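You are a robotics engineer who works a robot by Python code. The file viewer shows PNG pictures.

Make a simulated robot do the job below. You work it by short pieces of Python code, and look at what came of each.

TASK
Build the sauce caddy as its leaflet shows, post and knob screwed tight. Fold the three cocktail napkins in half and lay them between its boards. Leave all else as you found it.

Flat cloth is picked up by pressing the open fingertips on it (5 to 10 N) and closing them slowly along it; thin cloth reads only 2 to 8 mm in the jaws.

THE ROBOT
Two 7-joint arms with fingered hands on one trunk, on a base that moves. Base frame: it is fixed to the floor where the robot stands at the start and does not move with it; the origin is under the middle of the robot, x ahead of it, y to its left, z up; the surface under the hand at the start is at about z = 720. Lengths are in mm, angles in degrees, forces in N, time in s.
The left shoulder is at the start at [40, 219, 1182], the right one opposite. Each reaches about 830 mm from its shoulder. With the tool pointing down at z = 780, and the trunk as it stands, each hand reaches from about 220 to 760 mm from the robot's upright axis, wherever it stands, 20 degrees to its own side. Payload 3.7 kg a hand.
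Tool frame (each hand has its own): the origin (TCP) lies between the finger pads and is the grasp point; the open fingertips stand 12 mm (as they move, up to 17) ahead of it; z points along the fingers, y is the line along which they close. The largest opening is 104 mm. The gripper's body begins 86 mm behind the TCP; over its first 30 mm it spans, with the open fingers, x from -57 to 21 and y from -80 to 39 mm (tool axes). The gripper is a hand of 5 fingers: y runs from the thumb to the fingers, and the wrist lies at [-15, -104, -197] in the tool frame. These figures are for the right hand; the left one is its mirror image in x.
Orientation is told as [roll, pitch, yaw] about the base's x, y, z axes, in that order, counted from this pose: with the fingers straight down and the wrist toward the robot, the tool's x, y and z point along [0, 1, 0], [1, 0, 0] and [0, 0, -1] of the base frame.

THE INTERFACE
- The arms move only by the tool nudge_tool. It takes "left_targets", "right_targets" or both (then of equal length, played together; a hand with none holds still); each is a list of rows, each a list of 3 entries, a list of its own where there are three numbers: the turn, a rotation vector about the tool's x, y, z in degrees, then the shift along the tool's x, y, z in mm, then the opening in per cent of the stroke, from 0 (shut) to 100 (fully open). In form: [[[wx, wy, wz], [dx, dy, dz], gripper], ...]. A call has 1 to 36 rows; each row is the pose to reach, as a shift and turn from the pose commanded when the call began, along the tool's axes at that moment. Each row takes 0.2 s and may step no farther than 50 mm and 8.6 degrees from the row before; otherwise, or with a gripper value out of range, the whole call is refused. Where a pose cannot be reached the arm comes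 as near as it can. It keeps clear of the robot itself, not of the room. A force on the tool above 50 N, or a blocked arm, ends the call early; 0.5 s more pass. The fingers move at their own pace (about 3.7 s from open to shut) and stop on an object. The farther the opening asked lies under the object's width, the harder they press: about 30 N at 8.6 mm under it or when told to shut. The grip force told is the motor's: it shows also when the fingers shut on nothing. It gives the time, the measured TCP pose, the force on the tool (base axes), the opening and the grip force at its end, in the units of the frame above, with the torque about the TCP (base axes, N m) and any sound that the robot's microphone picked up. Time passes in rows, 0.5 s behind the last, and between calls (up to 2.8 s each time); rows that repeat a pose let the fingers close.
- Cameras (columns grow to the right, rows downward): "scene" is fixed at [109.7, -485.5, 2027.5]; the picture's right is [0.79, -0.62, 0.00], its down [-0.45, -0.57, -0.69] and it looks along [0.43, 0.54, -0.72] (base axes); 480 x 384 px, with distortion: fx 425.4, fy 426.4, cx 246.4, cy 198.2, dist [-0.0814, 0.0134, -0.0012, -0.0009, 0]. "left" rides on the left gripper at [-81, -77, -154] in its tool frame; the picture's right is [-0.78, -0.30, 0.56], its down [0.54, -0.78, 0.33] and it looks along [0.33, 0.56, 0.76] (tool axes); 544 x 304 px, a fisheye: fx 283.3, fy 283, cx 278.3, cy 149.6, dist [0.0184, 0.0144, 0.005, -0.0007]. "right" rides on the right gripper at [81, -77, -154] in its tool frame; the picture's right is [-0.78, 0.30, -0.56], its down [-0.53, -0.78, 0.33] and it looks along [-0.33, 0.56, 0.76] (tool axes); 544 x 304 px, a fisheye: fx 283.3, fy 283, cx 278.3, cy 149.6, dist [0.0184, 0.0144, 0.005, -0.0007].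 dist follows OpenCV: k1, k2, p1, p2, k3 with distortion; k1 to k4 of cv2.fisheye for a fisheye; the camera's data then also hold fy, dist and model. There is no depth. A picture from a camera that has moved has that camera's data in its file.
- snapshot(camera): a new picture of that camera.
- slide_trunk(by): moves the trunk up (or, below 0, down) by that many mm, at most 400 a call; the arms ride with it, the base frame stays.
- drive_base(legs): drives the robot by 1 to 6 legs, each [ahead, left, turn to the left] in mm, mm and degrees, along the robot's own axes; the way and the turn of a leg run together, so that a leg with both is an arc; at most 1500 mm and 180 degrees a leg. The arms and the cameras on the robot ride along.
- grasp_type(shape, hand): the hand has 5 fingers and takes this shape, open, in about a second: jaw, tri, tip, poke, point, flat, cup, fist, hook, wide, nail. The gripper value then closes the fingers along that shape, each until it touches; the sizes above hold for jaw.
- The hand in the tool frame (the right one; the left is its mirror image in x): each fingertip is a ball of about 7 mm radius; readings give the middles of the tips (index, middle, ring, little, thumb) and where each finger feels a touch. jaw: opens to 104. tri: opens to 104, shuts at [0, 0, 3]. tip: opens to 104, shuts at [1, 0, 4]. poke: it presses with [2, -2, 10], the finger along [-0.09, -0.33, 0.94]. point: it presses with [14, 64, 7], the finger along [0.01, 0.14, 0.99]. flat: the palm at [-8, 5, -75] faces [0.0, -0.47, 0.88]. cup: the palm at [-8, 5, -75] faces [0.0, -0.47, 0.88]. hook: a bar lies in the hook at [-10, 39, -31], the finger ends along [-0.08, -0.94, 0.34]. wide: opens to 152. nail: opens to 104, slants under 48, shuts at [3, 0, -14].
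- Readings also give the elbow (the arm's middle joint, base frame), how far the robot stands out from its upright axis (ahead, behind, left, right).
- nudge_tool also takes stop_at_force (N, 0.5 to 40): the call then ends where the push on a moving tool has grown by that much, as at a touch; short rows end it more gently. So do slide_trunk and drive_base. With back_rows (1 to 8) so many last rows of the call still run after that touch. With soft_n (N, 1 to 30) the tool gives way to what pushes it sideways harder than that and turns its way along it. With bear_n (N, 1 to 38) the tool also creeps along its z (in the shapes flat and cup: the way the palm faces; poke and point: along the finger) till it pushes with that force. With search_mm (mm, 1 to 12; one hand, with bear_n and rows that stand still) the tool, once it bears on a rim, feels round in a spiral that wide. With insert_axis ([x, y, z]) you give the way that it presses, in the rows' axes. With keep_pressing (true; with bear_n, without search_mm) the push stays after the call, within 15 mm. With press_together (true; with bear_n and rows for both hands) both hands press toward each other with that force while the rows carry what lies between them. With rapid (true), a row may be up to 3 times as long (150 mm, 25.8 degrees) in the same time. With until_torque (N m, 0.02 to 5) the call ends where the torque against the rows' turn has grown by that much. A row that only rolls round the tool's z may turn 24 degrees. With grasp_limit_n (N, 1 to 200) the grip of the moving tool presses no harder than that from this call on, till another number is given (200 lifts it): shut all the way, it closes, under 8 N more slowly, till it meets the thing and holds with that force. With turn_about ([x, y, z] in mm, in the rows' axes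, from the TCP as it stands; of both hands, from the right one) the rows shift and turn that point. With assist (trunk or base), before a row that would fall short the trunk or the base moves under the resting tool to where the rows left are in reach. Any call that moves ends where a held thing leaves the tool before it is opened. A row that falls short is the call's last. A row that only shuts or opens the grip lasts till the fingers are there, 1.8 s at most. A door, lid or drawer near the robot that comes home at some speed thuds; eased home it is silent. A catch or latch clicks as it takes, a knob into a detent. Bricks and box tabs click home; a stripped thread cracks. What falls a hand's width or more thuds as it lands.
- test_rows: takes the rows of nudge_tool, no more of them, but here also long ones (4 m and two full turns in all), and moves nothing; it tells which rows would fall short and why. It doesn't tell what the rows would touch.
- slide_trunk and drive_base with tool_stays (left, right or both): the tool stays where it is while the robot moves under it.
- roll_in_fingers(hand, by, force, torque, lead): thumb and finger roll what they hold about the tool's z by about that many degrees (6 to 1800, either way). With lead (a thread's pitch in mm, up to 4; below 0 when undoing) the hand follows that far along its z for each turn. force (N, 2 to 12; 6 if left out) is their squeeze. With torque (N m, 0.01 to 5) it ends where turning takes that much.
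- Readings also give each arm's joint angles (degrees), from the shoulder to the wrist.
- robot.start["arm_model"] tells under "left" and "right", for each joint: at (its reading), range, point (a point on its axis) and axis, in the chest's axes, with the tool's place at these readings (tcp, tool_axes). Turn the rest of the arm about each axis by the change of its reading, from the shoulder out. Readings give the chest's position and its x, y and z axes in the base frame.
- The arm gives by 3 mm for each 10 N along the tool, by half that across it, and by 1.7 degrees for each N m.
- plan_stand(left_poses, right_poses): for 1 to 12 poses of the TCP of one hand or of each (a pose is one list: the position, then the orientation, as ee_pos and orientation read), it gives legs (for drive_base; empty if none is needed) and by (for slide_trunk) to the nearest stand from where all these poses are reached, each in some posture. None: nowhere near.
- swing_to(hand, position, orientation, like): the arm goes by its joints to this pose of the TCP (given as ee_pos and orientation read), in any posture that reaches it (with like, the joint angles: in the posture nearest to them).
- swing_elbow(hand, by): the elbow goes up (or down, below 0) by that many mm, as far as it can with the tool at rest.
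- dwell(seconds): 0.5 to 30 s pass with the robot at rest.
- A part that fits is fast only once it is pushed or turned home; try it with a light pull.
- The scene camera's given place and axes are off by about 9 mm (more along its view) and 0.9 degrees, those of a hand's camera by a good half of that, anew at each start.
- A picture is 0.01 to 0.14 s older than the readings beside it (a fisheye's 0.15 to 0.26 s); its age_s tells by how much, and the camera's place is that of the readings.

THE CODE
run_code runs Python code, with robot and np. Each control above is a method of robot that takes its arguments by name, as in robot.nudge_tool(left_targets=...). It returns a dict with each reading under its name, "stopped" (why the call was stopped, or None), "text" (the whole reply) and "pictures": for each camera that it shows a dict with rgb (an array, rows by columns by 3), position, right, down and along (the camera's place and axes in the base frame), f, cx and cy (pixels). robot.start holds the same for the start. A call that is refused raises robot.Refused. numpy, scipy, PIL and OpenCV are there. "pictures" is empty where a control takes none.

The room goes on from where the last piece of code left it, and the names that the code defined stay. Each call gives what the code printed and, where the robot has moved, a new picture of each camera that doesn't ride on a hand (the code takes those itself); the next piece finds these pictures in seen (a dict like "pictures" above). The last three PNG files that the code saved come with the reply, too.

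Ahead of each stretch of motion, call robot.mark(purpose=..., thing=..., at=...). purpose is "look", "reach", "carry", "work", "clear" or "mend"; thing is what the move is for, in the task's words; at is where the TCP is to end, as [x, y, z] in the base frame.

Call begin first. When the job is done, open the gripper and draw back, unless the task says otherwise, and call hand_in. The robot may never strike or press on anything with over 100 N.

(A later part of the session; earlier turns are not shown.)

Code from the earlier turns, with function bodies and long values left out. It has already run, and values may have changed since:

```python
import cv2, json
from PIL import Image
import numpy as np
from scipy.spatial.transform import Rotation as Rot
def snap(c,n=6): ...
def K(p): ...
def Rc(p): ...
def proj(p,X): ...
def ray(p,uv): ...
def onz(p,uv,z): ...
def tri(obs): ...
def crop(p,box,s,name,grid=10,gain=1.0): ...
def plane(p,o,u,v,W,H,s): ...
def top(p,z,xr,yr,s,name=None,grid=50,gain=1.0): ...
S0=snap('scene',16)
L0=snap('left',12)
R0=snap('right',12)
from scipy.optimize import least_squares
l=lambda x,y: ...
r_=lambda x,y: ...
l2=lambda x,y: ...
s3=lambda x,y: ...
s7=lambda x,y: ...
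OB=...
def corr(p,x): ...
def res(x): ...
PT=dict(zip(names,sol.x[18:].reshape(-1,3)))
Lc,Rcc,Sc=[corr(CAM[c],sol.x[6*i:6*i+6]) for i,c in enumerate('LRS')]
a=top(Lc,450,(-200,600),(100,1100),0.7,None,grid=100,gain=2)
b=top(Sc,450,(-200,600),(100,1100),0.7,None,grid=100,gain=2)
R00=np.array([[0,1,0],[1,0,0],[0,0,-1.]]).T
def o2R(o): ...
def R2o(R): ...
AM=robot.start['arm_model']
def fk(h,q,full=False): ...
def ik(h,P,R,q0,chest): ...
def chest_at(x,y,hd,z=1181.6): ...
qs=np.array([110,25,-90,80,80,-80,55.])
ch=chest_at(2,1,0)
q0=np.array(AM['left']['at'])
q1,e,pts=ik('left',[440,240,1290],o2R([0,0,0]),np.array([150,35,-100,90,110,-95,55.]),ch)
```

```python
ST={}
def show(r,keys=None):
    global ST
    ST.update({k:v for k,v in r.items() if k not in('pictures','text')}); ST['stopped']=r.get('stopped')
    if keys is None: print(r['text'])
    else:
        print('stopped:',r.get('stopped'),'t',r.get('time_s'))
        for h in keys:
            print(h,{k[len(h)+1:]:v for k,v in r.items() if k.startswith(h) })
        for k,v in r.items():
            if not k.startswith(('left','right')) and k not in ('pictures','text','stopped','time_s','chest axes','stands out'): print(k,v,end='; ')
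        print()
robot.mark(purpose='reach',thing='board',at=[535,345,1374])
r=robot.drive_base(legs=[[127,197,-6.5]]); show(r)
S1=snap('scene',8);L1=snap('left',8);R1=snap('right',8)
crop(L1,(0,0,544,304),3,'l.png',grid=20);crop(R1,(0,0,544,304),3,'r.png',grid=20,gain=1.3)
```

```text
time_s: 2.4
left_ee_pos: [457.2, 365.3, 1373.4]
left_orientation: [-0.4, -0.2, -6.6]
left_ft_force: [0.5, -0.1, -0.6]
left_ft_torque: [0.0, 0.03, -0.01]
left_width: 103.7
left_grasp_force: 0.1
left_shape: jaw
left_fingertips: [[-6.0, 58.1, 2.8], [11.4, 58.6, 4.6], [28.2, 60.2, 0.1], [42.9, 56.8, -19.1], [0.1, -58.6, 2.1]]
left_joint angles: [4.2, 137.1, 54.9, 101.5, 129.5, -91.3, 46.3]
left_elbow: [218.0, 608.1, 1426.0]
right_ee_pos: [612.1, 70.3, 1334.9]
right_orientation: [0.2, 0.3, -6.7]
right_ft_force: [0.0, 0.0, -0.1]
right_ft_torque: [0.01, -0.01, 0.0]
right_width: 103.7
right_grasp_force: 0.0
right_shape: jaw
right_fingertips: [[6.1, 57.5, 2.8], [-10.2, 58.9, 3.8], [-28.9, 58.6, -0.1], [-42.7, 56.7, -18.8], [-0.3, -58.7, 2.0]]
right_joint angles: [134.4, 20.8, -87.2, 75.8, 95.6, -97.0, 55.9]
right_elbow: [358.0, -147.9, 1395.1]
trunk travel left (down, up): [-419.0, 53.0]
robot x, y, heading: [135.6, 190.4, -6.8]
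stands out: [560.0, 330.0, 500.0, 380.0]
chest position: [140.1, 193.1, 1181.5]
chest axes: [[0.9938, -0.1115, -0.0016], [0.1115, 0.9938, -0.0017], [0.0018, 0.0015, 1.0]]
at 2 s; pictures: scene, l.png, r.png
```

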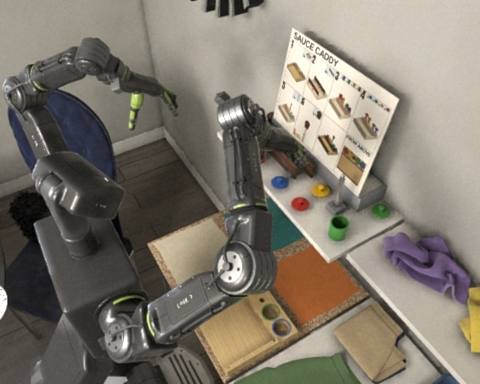

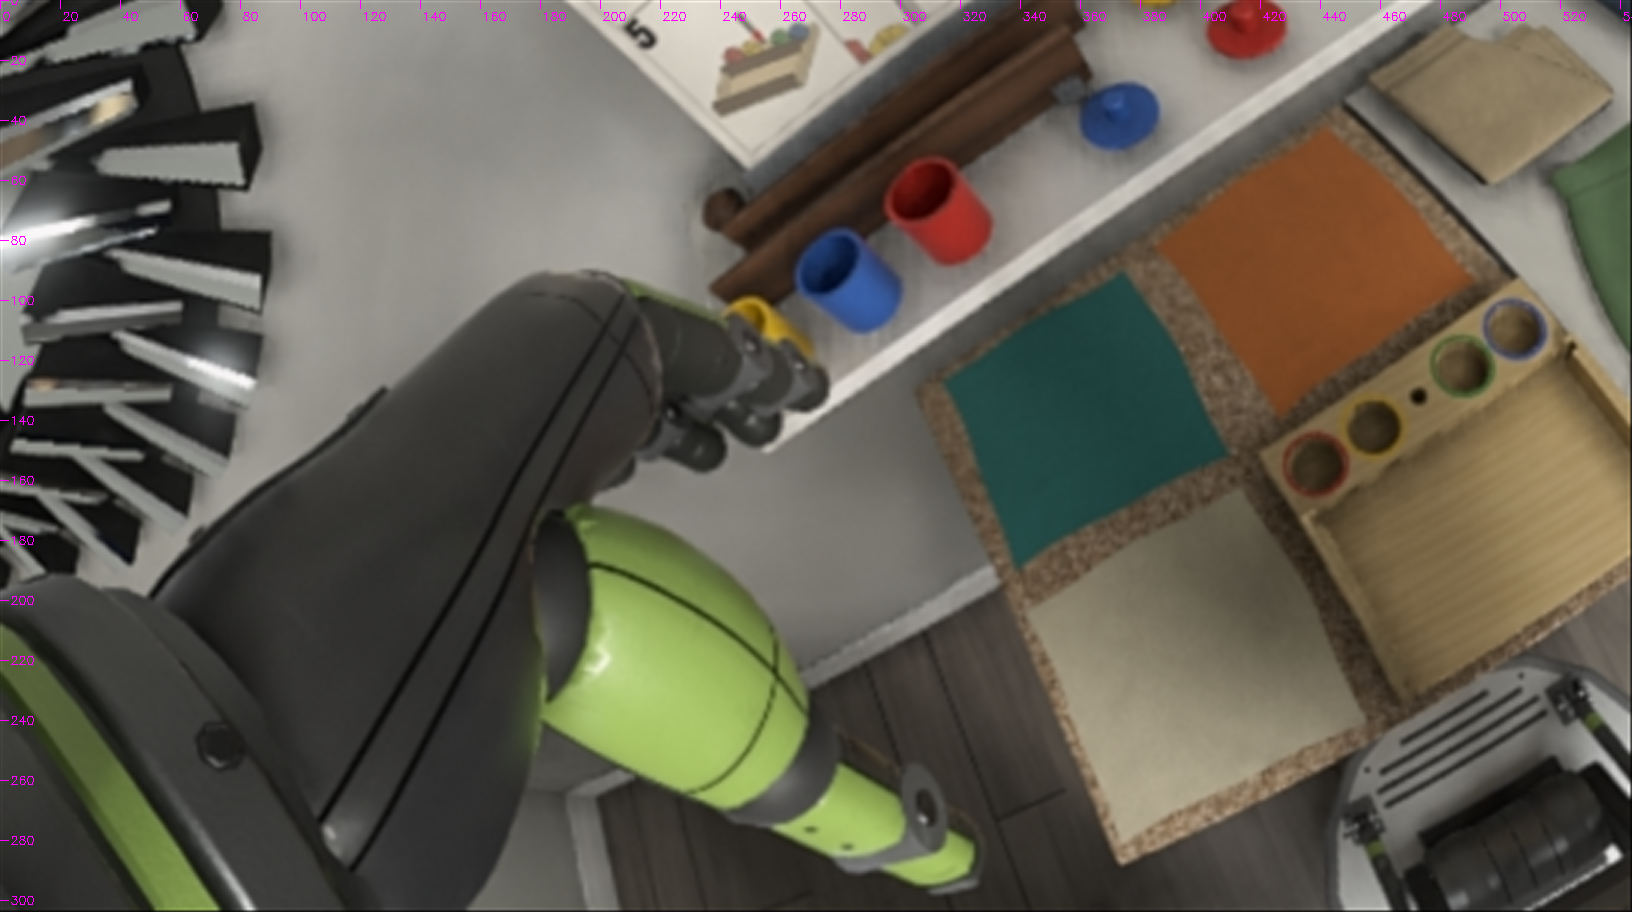

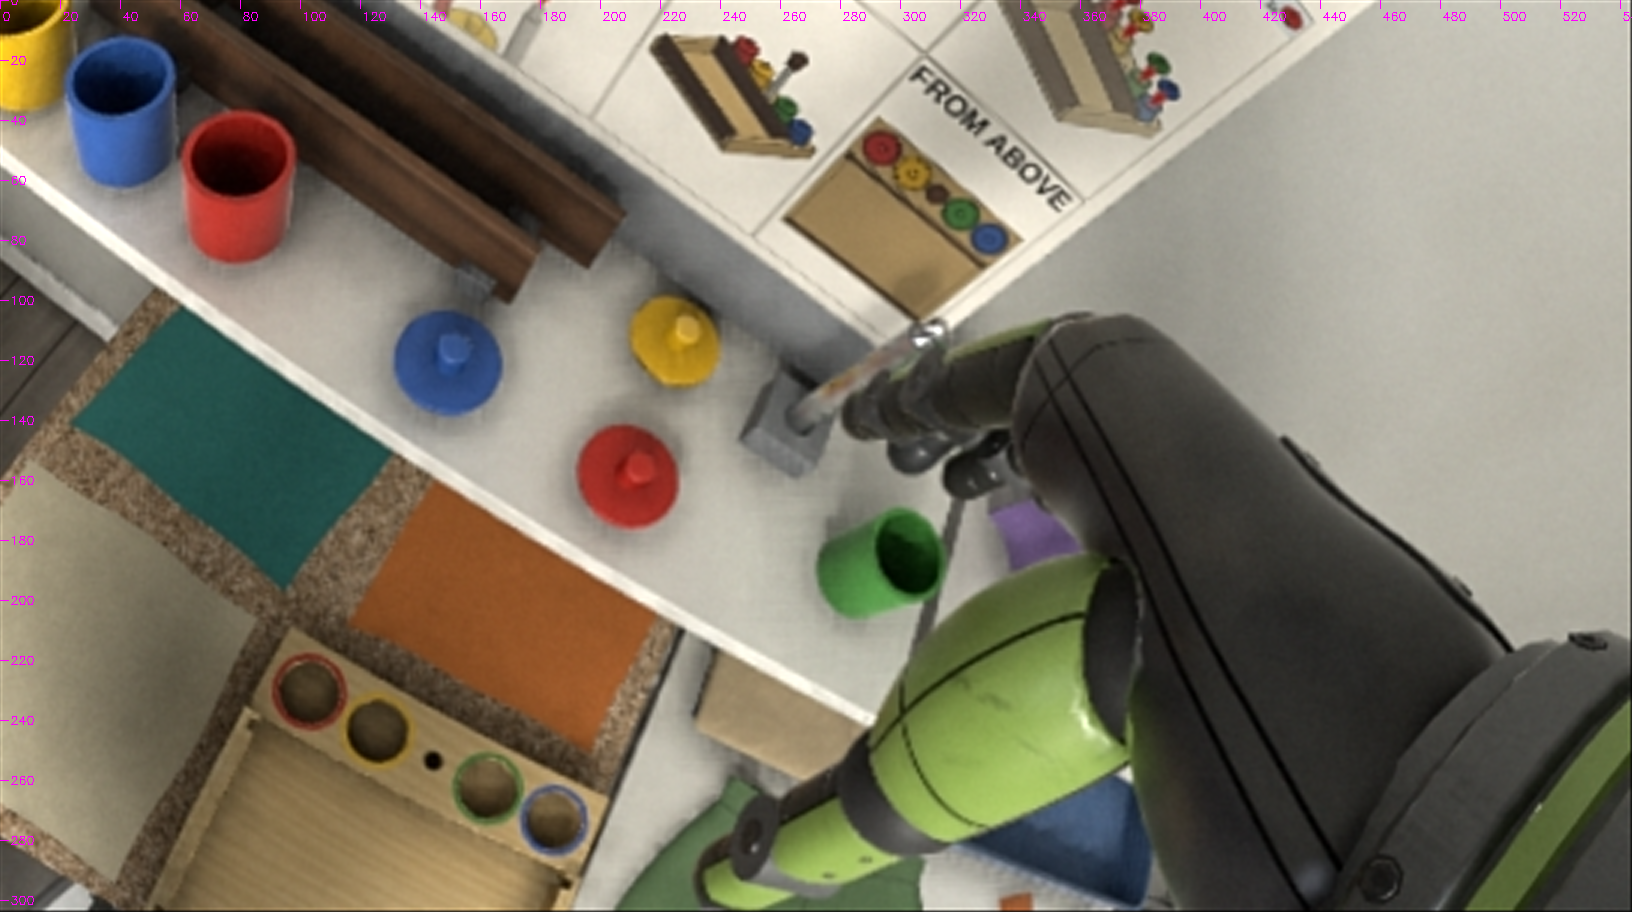

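```python
def pose(h): return np.array(ST[h+'_ee_pos'],float),o2R(ST[h+'_orientation'])
def draw(p,box,s,name,pts=(),segs=(),gain=1.0,grid=10,circ=()):
    im=crop(p,box,s,None,grid,gain)
    f=lambda X:((proj(p,X)-box[:2])*s)
    for X in pts:
        u=f(X)[0]; cv2.drawMarker(im,(int(round(u[0])),int(round(u[1]))),(0,255,255),cv2.MARKER_CROSS,9,1)
    for a,b in segs:
        u=f(np.linspace(a,b,30)); cv2.polylines(im,[np.round(u*16).astype(np.int32)],False,(0,255,255),1,cv2.LINE_AA,4)
    for c,rad in circ:
        t=np.linspace(0,2*np.pi,50); u=f(np.array(c)+rad*np.c_[np.cos(t),np.sin(t),0*t]); cv2.polylines(im,[np.round(u*16).astype(np.int32)],False,(0,255,255),1,cv2.LINE_AA,4)
    if name: Image.fromarray(im).save(name)
    return im
def tips(h):
    P,R=pose(h); return P+np.array(ST[h+'_fingertips'])@R.T
draw(L1,(200,0,440,165),6.5,'l.png',pts=tips('left'),gain=1.3)
draw(R1,(0,0,340,220),4.7,'r.png',pts=tips('right'),gain=1.3)
draw(L1,(300,30,544,300),5,'l2.png',gain=1.3)
```

```text
at 2 s; pictures: l.png, r.png, l2.png
```

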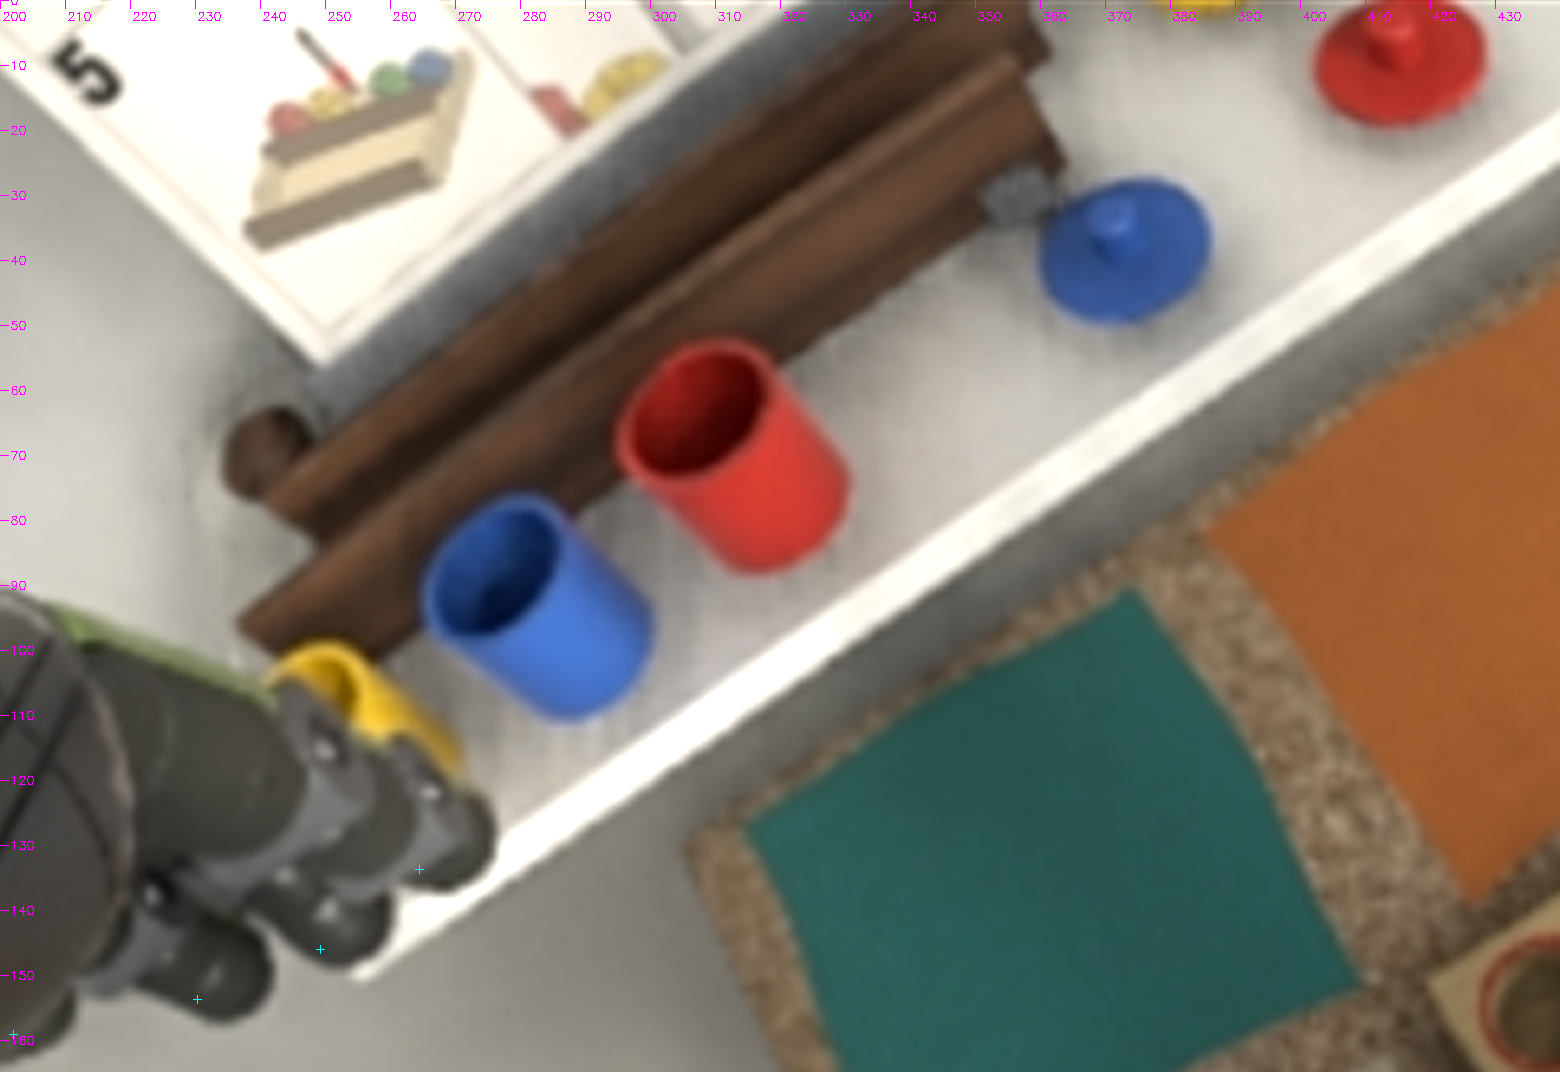

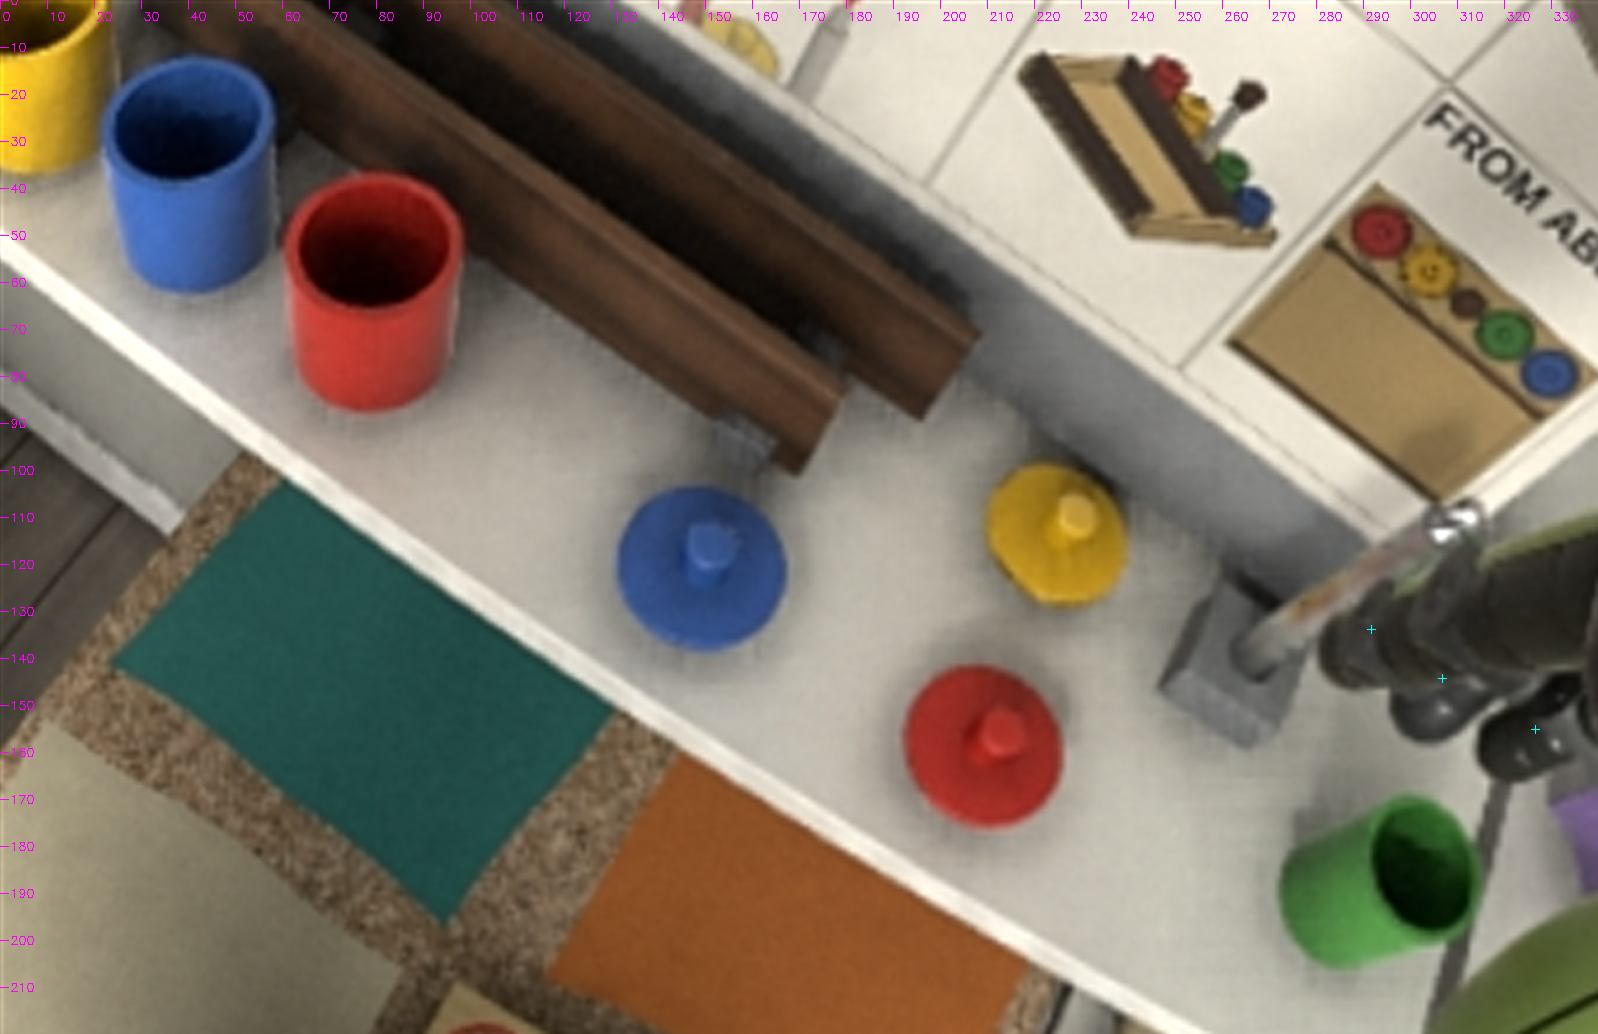

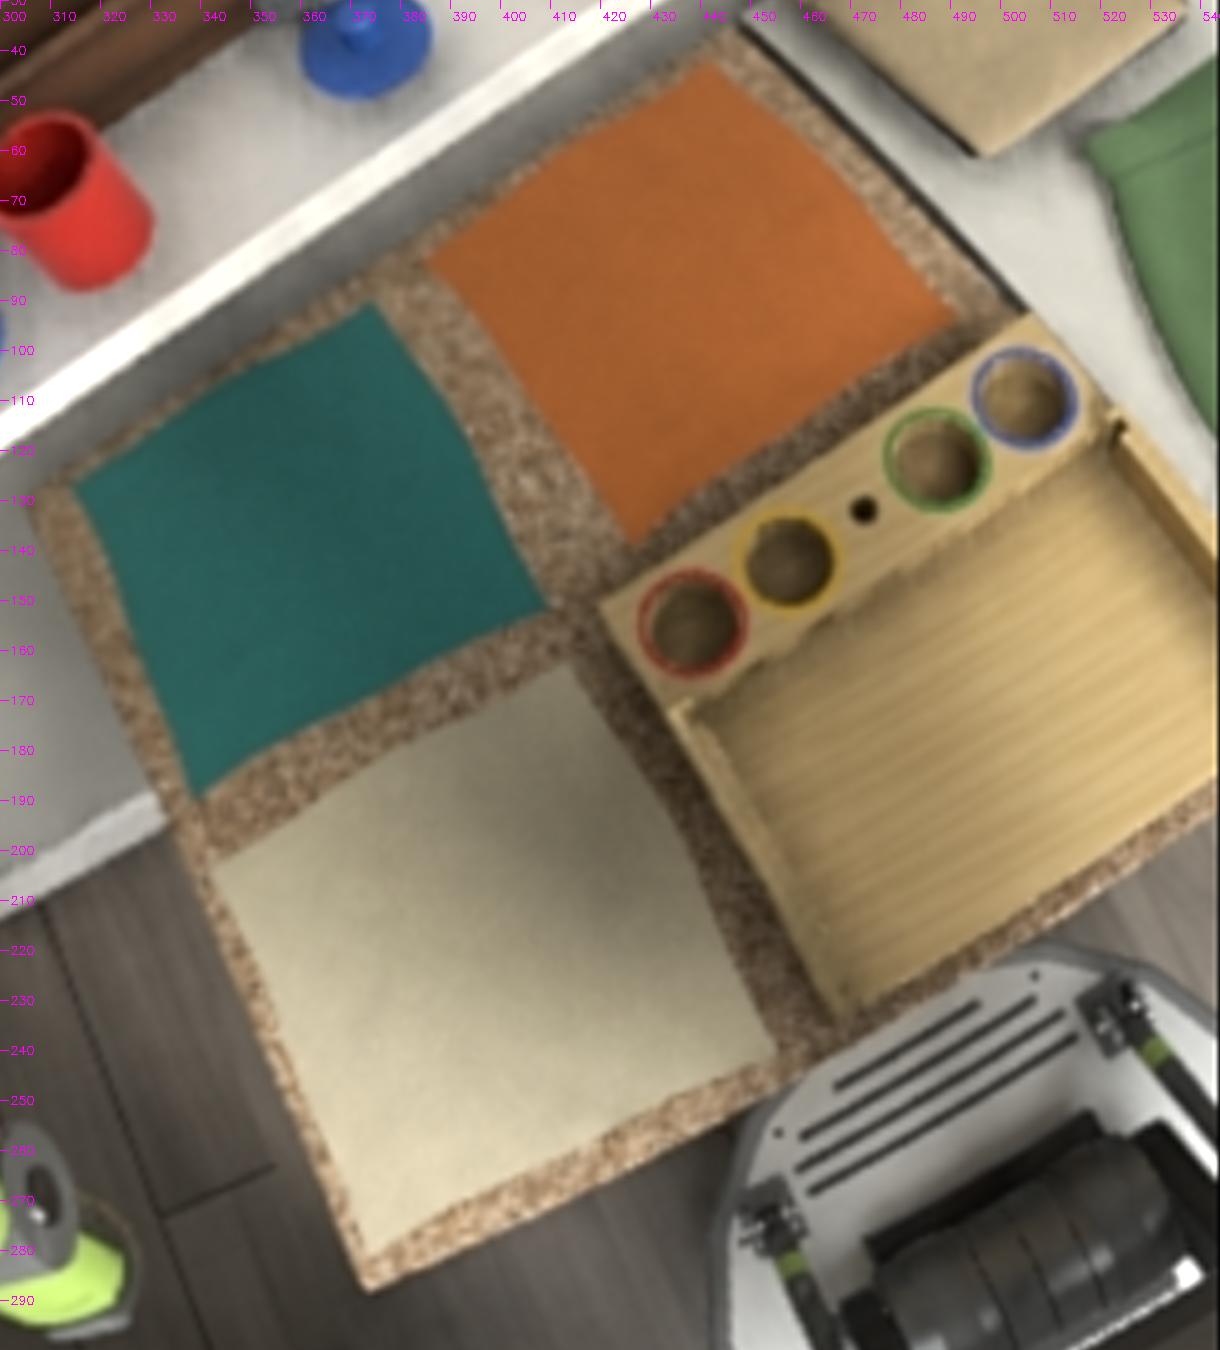

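```python
draw(R1,(0,140,240,304),6.5,'r.png',gain=1.4)
draw(S1,(170,220,380,384),7,'s.png',gain=1.1)
```

```text
at 2 s; pictures: r.png, s.png
```

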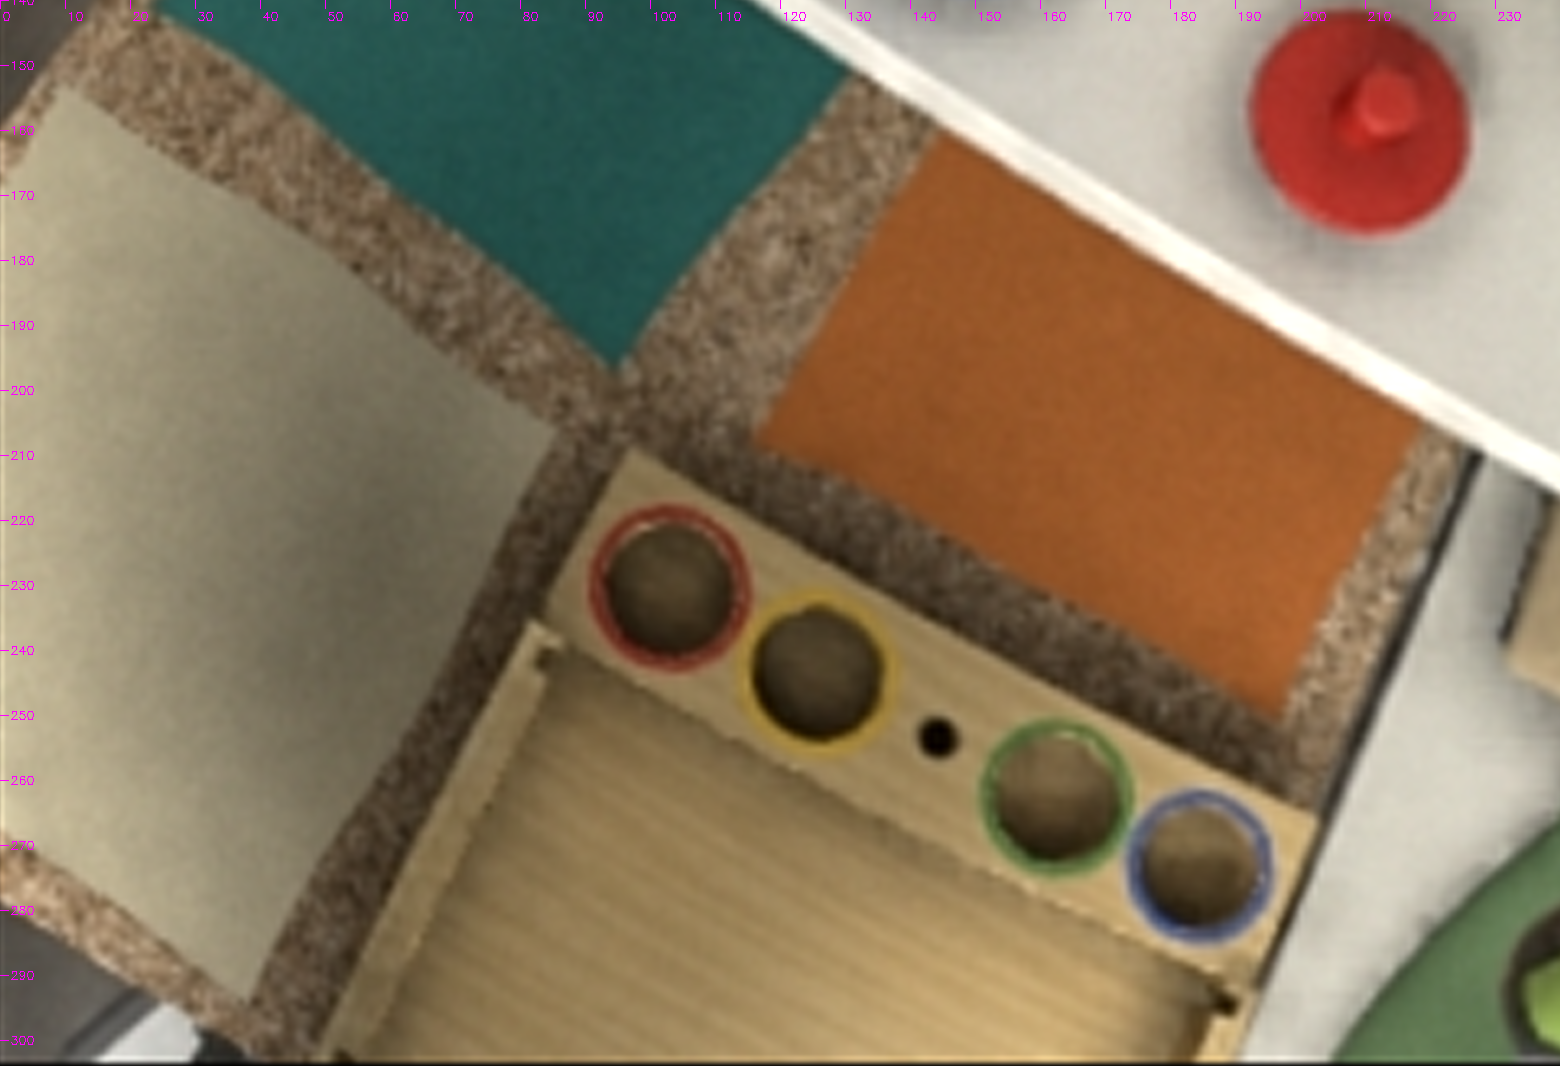

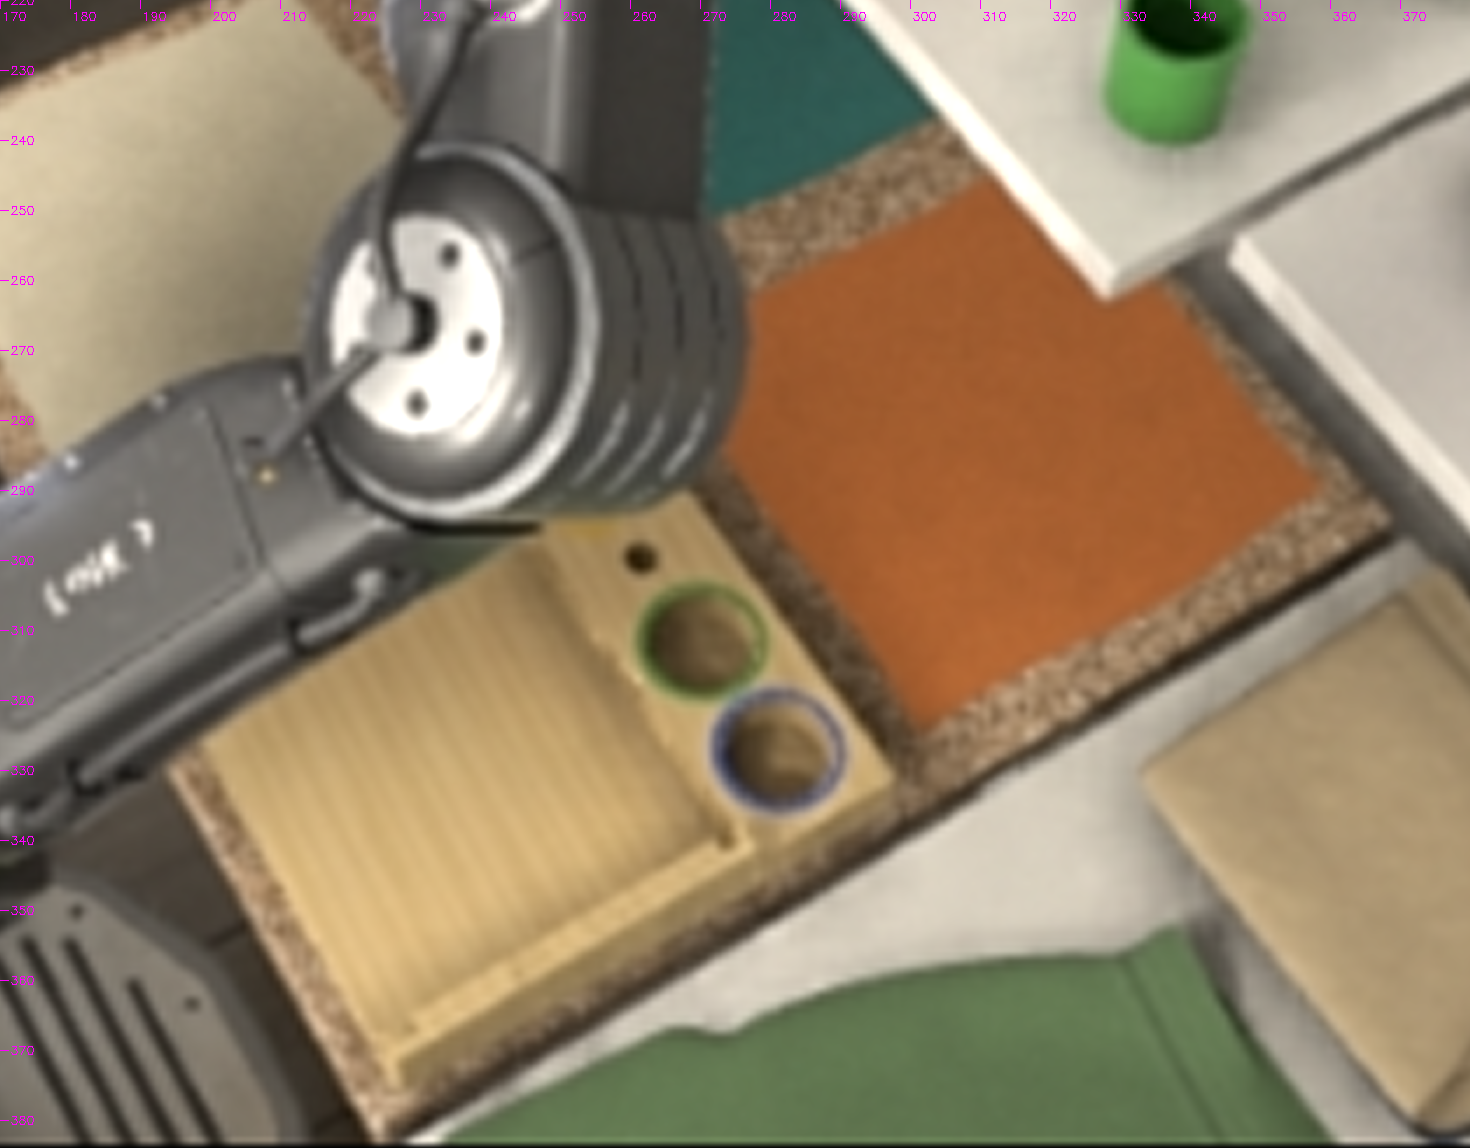

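```python
VIEW={'L':(L0,'left'),'R':(R0,'right'),'S':(S0,'scene'),'L1':(L1,'left'),'R1':(R1,'right')}
def mk(v,x0,y0,s): return lambda x,y:(v,(x0+x/s,y0+y/s))
def add(d):
    for n,o in d.items(): OB.setdefault(n,[]).append(o)
a=mk('L1',200,0,6.5); add({'lb':a(1110,213),'lr':a(1392,35),'cr':a(698,411),'cb':a(494,567),'b1Rtop':a(1010,56),'b1Rbot':a(1067,163),'b2Rbot':a(1052,58),'b1Ltop':a(236,623),'leafLL':a(325,367),'tFR':a(1131,587),'tFL':a(742,826),'tNR':a(1366,985),'oFL':a(1203,535),'oNL':a(1479,908),'shelfLF':a(350,973),'knob':a(258,456),'b2Ltop':a(258,500)})
a=mk('L1',300,30,5); add({'oFR':a(712,62),'oNR':a(960,319),'tNL':a(198,800),'cFL':a(213,866),'cFR':a(569,661),'cNR':a(777,1053),'cNL':a(375,1256),'tabNL':a(368,1293),'hr':a(693,623),'hy':a(788,561),'hole':a(864,510),'hg':a(938,459),'hb':a(1024,398),'sFR':a(1119,428),'bkFL':a(599,603),'bkFR':a(1028,313)})
a=mk('R1',0,0,4.7); add({'lb':a(712,544),'ly':a(1076,513),'lr':a(1003,730),'cr':a(374,244),'cb':a(189,122),'cg':a(1425,866),'post':a(1463,514),'b1Rtop':a(849,385),'b1Rbot':a(797,477),'b2Rtop':a(981,334),'b2Rbot':a(922,420),'tNL':a(108,664),'leafLR':a(1385,548)})
a=mk('R1',0,140,6.5); add({'tNR':a(614,374),'oNL':a(751,440),'oNR':a(1279,722),'cFL':a(62,88),'cFR':a(556,432),'cNR':a(245,1000),'hr':a(671,588),'hy':a(819,673),'hole':a(938,737),'hg':a(1057,797),'hb':a(1200,866),'sFL':a(543,657),'sFR':a(1226,1003),'bkFL':a(629,446),'bkFR':a(1317,819)})
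a=mk('S',170,220,7); add({'hole':a(640,558),'hg':a(702,640),'hb':a(779,750),'sFR':a(727,842),'bkFR':a(894,773),'sNR':a(405,1030)})
add({'shelfLF':s7(82,260),'knob':s7(460,137),'b2Ltop':s7(388,143),'b2Rtop':s7(762,490),'bkFL':r_(372,604),'bkFR':r_(783,933)})
add({'bkFL':l(564,679),'bkFR':l(1097,398),'shelfLF':('R1',None)}); OB['shelfLF']=[o for o in OB['shelfLF'] if o[1] is not None]
TIPOBS=[]
for v,h,a,pp in [('L1','left',mk('L1',200,0,6.5),[(441,835),(337,913),(221,970)]),('R1','right',mk('R1',0,0,4.7),[(1360,649),(1431,702),(1516,742)])]:
    P,R=pose(h)
    for i,q in enumerate(pp): TIPOBS.append((v,h,P,R,np.array(ST[h+'_fingertips'][i]),a(*q)[1]))
def corrc(p,x):
    q=dict(p); M=Rc(p); q['position']=p['position']+M.T@x[:3]; M=Rot.from_rotvec(np.radians(x[3:6])).as_matrix()@M
    q['right'],q['down'],q['along']=M; return q
MOUNT={}; CV={}
def ba(verbose=True,vs=(1.5,0.15),tabz=15):
    global PT,MOUNT,CV,TIPOFF
    names=[n for n in OB if len(OB[n])>=2]; vn=list(VIEW); cams=['left','right','scene']
    X0=np.array([PT[n] if n in PT else tri([(VIEW[v][0],uv) for v,uv in OB[n]])[0] for n in names])
    ob={v:([],[]) for v in vn}
    for i,n in enumerate(names):
        for v,uv in OB[n]: ob[v][0].append(i); ob[v][1].append(uv)
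    tab=[i for i,n in enumerate(names) if n[0] in 'toc' and len(n)==3]
    nv=len(vn); o=18+6*nv+3
    def cv(x): return {v:corrc(corrc(VIEW[v][0],x[6*cams.index(VIEW[v][1]):][:6]),x[18+6*j:][:6]) for j,v in enumerate(vn)}
    def res(x):
        C=cv(x); X=x[o:].reshape(-1,3); r=[]
        for v in vn:
            if ob[v][0]: r.append(((proj(C[v],X[ob[v][0]])-np.array(ob[v][1]))/0.4).ravel())
        for v,h,P,R,t,uv in TIPOBS:
            c=corrc(VIEW[v][0],x[6*cams.index(h):][:6]); off=x[o-3:o]*([-1,1,1] if h=='left' else [1,1,1])
            r.append((proj(c,P+R@(t+off))[0]-uv)/1.2)
        z=X[tab,2]; r.append((z-z.mean())/0.7); r.append([(z.mean()-722)/tabz])
        r.append(x[:18]/np.array([3,3,3,.5,.5,.5]*2+[6,6,9,.6,.6,.6])); r.append(x[o-3:o]/1.5)
        for j,v in enumerate(vn): r.append(x[18+6*j:][:6]/(np.array([vs[0]]*3+[vs[1]]*3) if VIEW[v][1]!='scene' else .01))
        return np.concatenate(r)
    s=least_squares(res,np.r_[np.zeros(o),X0.ravel()],loss='soft_l1',x_scale='jac',max_nfev=60)
    x=s.x; MOUNT={c:x[6*i:6*i+6] for i,c in enumerate(cams)}; CV=cv(x); PT.update(zip(names,x[o:].reshape(-1,3))); TIPOFF=x[o-3:o]
    with np.printoptions(precision=2):
        print('cost',s.cost,MOUNT,'tipoff',TIPOFF)
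        for j,v in enumerate(vn): print(v,x[18+6*j:][:6])
    if verbose:
        for n in names: print(n,PT[n],[ (v,round(float(np.linalg.norm(proj(CV[v],PT[n])[0]-uv)),1)) for v,uv in OB[n]])
ba()
```

```text
cost 90.43054878244914 {'left': array([-2.09,  0.11,  1.79,  1.21,  0.21, -0.17]), 'right': array([-0.38, -2.77, -2.74,  0.12, -0.67,  0.18]), 'scene': array([-0.41,  2.22,  3.86,  0.64,  0.75,  0.05])} tipoff [-0.67 -0.42  0.29]
L [-0.13  0.62 -0.15  0.03  0.03  0.03]
R [ 0.32  0.27  0.64 -0.03  0.06  0.05]
S [-0.  0.  0.  0.  0.  0.]
L1 [ 0.07 -0.4   0.66  0.02 -0.03 -0.05]
R1 [ 0.16 -0.21 -1.25  0.07 -0.17 -0.03]
tFL [952.  429.5 723.3] [('L', 0.4), ('R', 0.2), ('L1', 0.5)]
tFR [911.5 188.6 723.3] [('L', 0.2), ('R', 0.4), ('L1', 0.4)]
tNR [665.5 230.7 723.3] [('L', 0.3), ('R', 0.6), ('L1', 0.1), ('R1', 0.3)]
tNL [707.5 473.7 723.3] [('L', 0.3), ('R', 0.3), ('L1', 0.4), ('R1', 0.2)]
oFL [910.2 141.2 723.2] [('L', 0.1), ('R', 0.2), ('L1', 0.3)]
oFR [ 884.1 -102.9  723.5] [('L', 0.4), ('R', 0.3), ('S', 0.5), ('L1', 0.2)]
oNR [637.6 -77.3 723.3] [('L', 0.4), ('R', 0.2), ('S', 0.4), ('L1', 0.5), ('R1', 0.2)]
oNL [663.1 169.2 723.3] [('L', 0.4), ('R', 0.1), ('L1', 1.0), ('R1', 0.4)]
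cFL [664.5 488.2 723.6] [('L', 0.6), ('R', 0.2), ('S', 1.8), ('L1', 0.7), ('R1', 0.9)]
cFR [633.3 242.3 723.2] [('L', 0.4), ('R', 0.2), ('L1', 0.2), ('R1', 0.3)]
cNR [384.8 275.6 723. ] [('L', 0.6), ('R', 0.4), ('S', 0.6), ('L1', 0.2), ('R1', 0.5)]
cNL [414.2 520.3 723.5] [('L', 0.1), ('S', 0.6), ('L1', 0.5)]
tabNL [397.5 534.7 718. ] [('L', 0.2), ('S', 0.1), ('L1', 0.1)]
hole [580.5  62.1 755.1] [('L', 0.2), ('R', 0.3), ('L1', 0.2), ('R1', 0.2), ('S', 0.4)]
hr [594.5 177.  756.1] [('L', 0.1), ('R', 0.1), ('L1', 0.0), ('R1', 0.2)]
hy [587.  113.5 756.5] [('L', 0.2), ('R', 0.2), ('L1', 0.2), ('R1', 0.2)]
hg [574.8  10.3 755.1] [('L', 0.2), ('R', 0.2), ('L1', 0.1), ('R1', 0.1), ('S', 0.0)]
hb [567.6 -53.4 753.9] [('L', 0.1), ('R', 0.4), ('L1', 0.1), ('R1', 0.1), ('S', 0.2)]
sFL [551.8 210.4 766.9] [('L', 0.1), ('R', 0.2), ('R1', 0.3)]
sFR [517.7 -76.1 764.5] [('L', 0.4), ('R', 0.5), ('L1', 0.3), ('R1', 0.2), ('S', 0.4)]
sNL [386.5 228.9 764.9] [('L', 0.9), ('R', 0.3), ('S', 0.2)]
sNR [354.1 -57.8 762.9] [('L', 0.1), ('R', 0.1), ('S', 0.1)]
lb [ 730.4  173.9 1143.6] [('L', 0.1), ('R', 0.5), ('S', 0.2), ('L1', 0.7), ('R1', 0.3)]
lr [ 721.3   72.6 1139.6] [('L', 0.3), ('R', 0.9), ('L1', 0.7), ('R1', 0.9)]
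ly [ 801.9   76.  1145.7] [('R', 0.5), ('S', 0.4), ('R1', 0.2)]
lg [ 881.2  -86.2 1142.8] [('R', 0.4), ('S', 1.1)]
cg [ 727.5  -65.5 1173.4] [('R', 0.2), ('S', 1.0), ('R1', 0.2)]
cr [ 745.6  299.3 1174.4] [('L', 0.1), ('S', 0.1), ('L1', 0.1), ('R1', 0.1)]
cb [ 751.   370.5 1175.1] [('L', 0.1), ('S', 0.0), ('L1', 0.5), ('R1', 0.4)]
post [ 788.9   -0.6 1254.6] [('R', 0.6), ('S', 1.0), ('R1', 0.2)]
shelfRF [ 654.8 -109.6 1115.7] [('R', 0.2), ('S', 0.4)]
leafLR [ 842.   -30.6 1165.5] [('R', 3.5), ('S', 0.5), ('R1', 0.4)]
leafLL [ 871.8  378.7 1180.7] [('L', 0.6), ('S', 0.4), ('L1', 0.6)]
b1Rtop [ 784.   161.5 1168.5] [('L', 0.4), ('S', 0.9), ('L1', 1.2), ('R1', 0.8)]
b1Rbot [ 778.8  161.4 1122.1] [('L', 0.2), ('R', 0.3), ('S', 0.7), ('L1', 0.2), ('R1', 0.7)]
b2Rbot [ 823.6  133.2 1120.4] [('L', 0.3), ('R', 0.2), ('S', 0.5), ('L1', 0.7), ('R1', 0.5)]
b1Ltop [ 816.2  451.1 1171.6] [('L', 0.2), ('S', 0.5), ('L1', 0.5)]
shelfLF [ 721.4  491.4 1118.8] [('L1', 0.3), ('S', 1.1)]
knob [ 904.3  425.1 1151.2] [('L1', 0.1), ('S', 0.1)]
b2Ltop [ 859.6  425.9 1169.3] [('L1', 0.2), ('S', 0.4)]
bkFL [636.9 211.5 754.3] [('L1', 0.7), ('R1', 0.2), ('R', 0.8), ('L', 0.7)]
bkFR [600.7 -95.2 754.1] [('L1', 0.5), ('R1', 0.1), ('S', 0.1), ('R', 0.3), ('L', 0.3)]
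b2Rtop [ 825.   132.9 1172.3] [('R1', 0.1), ('S', 0.3)]
at 2 s; pictures: none, as the robot has not moved
```

```python
TH=np.radians(-6.6); U=np.array([np.cos(TH),np.sin(TH),0]); V=np.array([-np.sin(TH),np.cos(TH),0]); Z=np.array([0,0,1.])
def W(u,v,z): return u*U+v*V+z*Z
def T(X): X=np.array(X,float); return np.stack([X@U,X@V,X[...,2]],-1)
RT=np.array([U,V,Z]).T
def OT(roll=0,pitch=0,yaw=0): return RT@o2R([roll,pitch,yaw])
def RO(R): return R2o(RT.T@R)
def csnap(c,n=6):
    p=snap(c,n); q=corrc(p,MOUNT[c]); q['raw']=p
    if c!='scene': q['tool']=pose(c); q['tips']=np.array(ST[c+'_fingertips'])
    return q
def chest(): return np.array(ST['chest position'],float),np.array(ST['chest axes'],float).T
from scipy.interpolate import PchipInterpolator
def path(h,wps,v=200,w=35,n=None,start=None,ease=True):
    """wps: list of (pos, R, opening mm or None). smooth path from the present pose."""
    P0,R0=pose(h) if start is None else start[:2]; g0=GRIP[h] if start is None else start[2]
    Ps=[P0];Ws=[np.zeros(3)];Gs=[g0]
    for P,R,g in wps:
        Ps.append(Ps[-1] if P is None else np.array(P,float)); Ws.append(Ws[-1] if R is None else np.degrees(Rot.from_matrix(R0.T@R).as_rotvec())); Gs.append(Gs[-1] if g is None else g)
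    Ps,Ws,Gs=map(np.array,(Ps,Ws,Gs))
    d=np.maximum(np.maximum(np.linalg.norm(np.diff(Ps,axis=0),axis=1)/v,np.linalg.norm(np.diff(Ws,axis=0),axis=1)/w),np.maximum(np.abs(np.diff(Gs))/28,0.05))
    s=np.r_[0,np.cumsum(d)]; f=PchipInterpolator(s,np.c_[Ps,Ws,Gs])
    ss=np.linspace(0,s[-1],400); Y=f(ss)
    dd=np.maximum(np.maximum(np.linalg.norm(np.diff(Y[:,:3],axis=0),axis=1)/v,np.linalg.norm(np.diff(Y[:,3:6],axis=0),axis=1)/w),np.maximum(np.abs(np.diff(Y[:,6]))/28,1e-6)); tt=np.r_[0,np.cumsum(dd)]
    Tt=tt[-1]; N=n or max(1,int(np.ceil(Tt/0.2))+(2 if ease and Tt>0.3 else 0))
    wt=np.ones(N)
    if ease and N>=3: wt[0]=0.5; wt[-1]=0.3; wt[-2]=0.7 if N>3 else 1
    tk=np.cumsum(wt)/wt.sum()*Tt; Y=f(np.interp(tk,tt,ss))
    return [[list(map(float,y[3:6])),list(map(float,R0.T@(y[:3]-P0))),float(np.clip(y[6]/FULL[h]*100,0,100))] for y in Y]
GRIP={'left':104.,'right':104.}; FULL={'left':104.,'right':104.}
def brief(r,hs):
    show_=('ee_pos','orientation','ft_force','ft_torque','width','grasp_force')
    global ST
    ST.update({k:v for k,v in r.items() if k not in('pictures','text')})
    known=('time_s','left_','right_','trunk','robot x','stands out','chest')
    for ln in r['text'].split('\n'):
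        if not ln.startswith(known) or any(w in ln for w in('touch','mean','feel')): print('>>',ln)
    for h in hs:
        P,R=pose(h); print(h,'t',r.get('time_s'),'uvz',T(P),'rpy',RO(R),'F',T(ST[h+'_ft_force']),'Tq',ST[h+'_ft_torque'],'w',ST[h+'_width'],'gf',ST[h+'_grasp_force'],'q',ST[h+'_joint angles'])
def run(rows,**kw):
    r=robot.nudge_tool(**{h+'_targets':x for h,x in rows.items()},**kw)
    for h,x in rows.items(): GRIP[h]=x[-1][2]*FULL[h]/100
    brief(r,list(rows)); return r
def test(rows):
    r=robot.test_rows(**{h+'_targets':x for h,x in rows.items()}); print('test:',r['text']); return r
def go(h,wps,v=200,w=35,hold=0,ease=True,**kw):
    rows=path(h,wps,v,w,ease=ease); rows+= [rows[-1]]*hold; return run({h:rows},**kw)
def go2(wl,wr,v=200,w=35,hold=0,**kw):
    n=max(len(path('left',wl,v,w)),len(path('right',wr,v,w)))
    a=path('left',wl,v,w,n);b=path('right',wr,v,w,n); return run({'left':a+[a[-1]]*hold,'right':b+[b[-1]]*hold},**kw)
def mark(p,t,at): robot.mark(purpose=p,thing=t,at=[float(round(x,1)) for x in at])
for n in ['sFL','sFR','sNL','sNR','hr','hy','hole','hg','hb','b1Rtop','b1Rbot','b1Ltop','b2Rtop','b2Rbot','b2Ltop','leafLL','leafLR','cr','cb','cg','lb','lr','ly','lg','post','knob','shelfRF','shelfLF']: print(n,T(PT[n]))
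for uv,vv in [((292.5,28),T(PT['leafLL'])[1]),((399,99.5),T(PT['leafLR'])[1])]:
    d=ray(CV['S'],uv)[0]; o=CV['S']['position']; print('leaf top',T(o+d*(vv-o@V)/(d@V)))
Pt=W(660,420,1290)
q0=np.array(ST['left_joint angles']); ch=chest()
q1,e,pts=ik('left',Pt,OT(),np.array([125,35,-90,90,90,-90,50.]),ch); print(q1,e)
for t in np.linspace(0,1,7):
    P,R,pts,_=fk('left',q0+(q1-q0)*t,True); print(T(ch[1]@P+ch[0]),RO(ch[1]@R),T(ch[1]@pts[3]+ch[0]))
mark('reach','board',Pt)
r=robot.swing_to(hand='left',position=Pt.tolist(),orientation=R2o(OT()).tolist(),like=q1.tolist()); brief(r,['left'])
L2=csnap('left'); R2=csnap('right')
draw(L2,(0,0,544,304),3,'l.png',grid=20,segs=[(PT['b1Ltop'],PT['b1Rtop']),(PT['b2Ltop'],PT['b2Rtop'])],circ=[(PT['cr'],24),(PT['cb'],24)])
draw(R2,(0,0,544,304),3,'r.png',grid=20)
```

```text
sFL [524.  272.5 766.9]
sFR [523.1 -16.1 764.5]
sNL [357.7 271.8 764.9]
sNR [358.4 -16.7 762.9]
hr [570.2 244.2 756.1]
hy [570.1 180.2 756.5]
hole [569.5 128.4 755.1]
hg [569.9  76.3 755.1]
hb [570.   12.2 753.9]
b1Rtop [ 760.3  250.5 1168.5]
b1Rbot [ 755.1  249.9 1122.1]
b1Ltop [ 758.9  541.9 1171.6]
b2Rtop [ 804.3  226.8 1172.3]
b2Rbot [ 802.8  227.  1120.4]
b2Ltop [ 804.9  521.9 1169.3]
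leafLL [ 822.5  476.4 1180.7]
leafLR [ 839.9   66.4 1165.5]
cr [ 706.2  383.  1174.4]
cb [ 703.5  454.4 1175.1]
cg [ 730.2   18.5 1173.4]
lb [ 705.5  256.7 1143.6]
lr [ 708.2  155.1 1139.6]
ly [ 787.9  167.6 1145.7]
lg [ 885.2   15.6 1142.8]
post [ 783.7   90.1 1254.6]
knob [ 849.5  526.2 1151.2]
shelfRF [ 663.1  -33.6 1115.7]
shelfLF [ 660.1  571.1 1118.8]
leaf top [ 880.   476.4 1473.5]
leaf top [ 894.4   66.4 1462.5]
[126.9  37.3 -89.3  76.6  89.8 -90.6  39. ] 0.0009796204785332344
[ 411.1  414.1 1374.2] [-0.3 -0.2 -0.1] [ 148.1  630.5 1425.3]
[ 414.2  560.5 1385.8] [-19.3  -4.8  16. ] [  98.9  694.5 1343. ]
[ 438.7  650.  1331.3] [-35.6  -0.6  21.3] [ 112.5  733.7 1250.8]
[ 506.3  649.  1267.4] [-43.6   4.7  15.9] [ 181.1  743.  1190.1]
[ 583.7  573.8 1239.6] [-40.3   7.1   6.2] [ 272.4  721.6 1188.3]
[ 635.2  478.6 1249. ] [-24.8   6.1  -0.3] [ 344.7  673.  1246.5]
[ 660.  420. 1290.] [-0. -0.  0.] [ 365.5  603.8 1340.4]
Traceback (most recent call last):
  File "code13", line 61, in <module>
    r=robot.swing_to(hand='left',position=Pt.tolist(),orientation=R2o(OT()).tolist(),like=q1.tolist()); brief(r,['left'])
Refused: it found no way there; nothing moved
at 2 s; pictures: scene
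```

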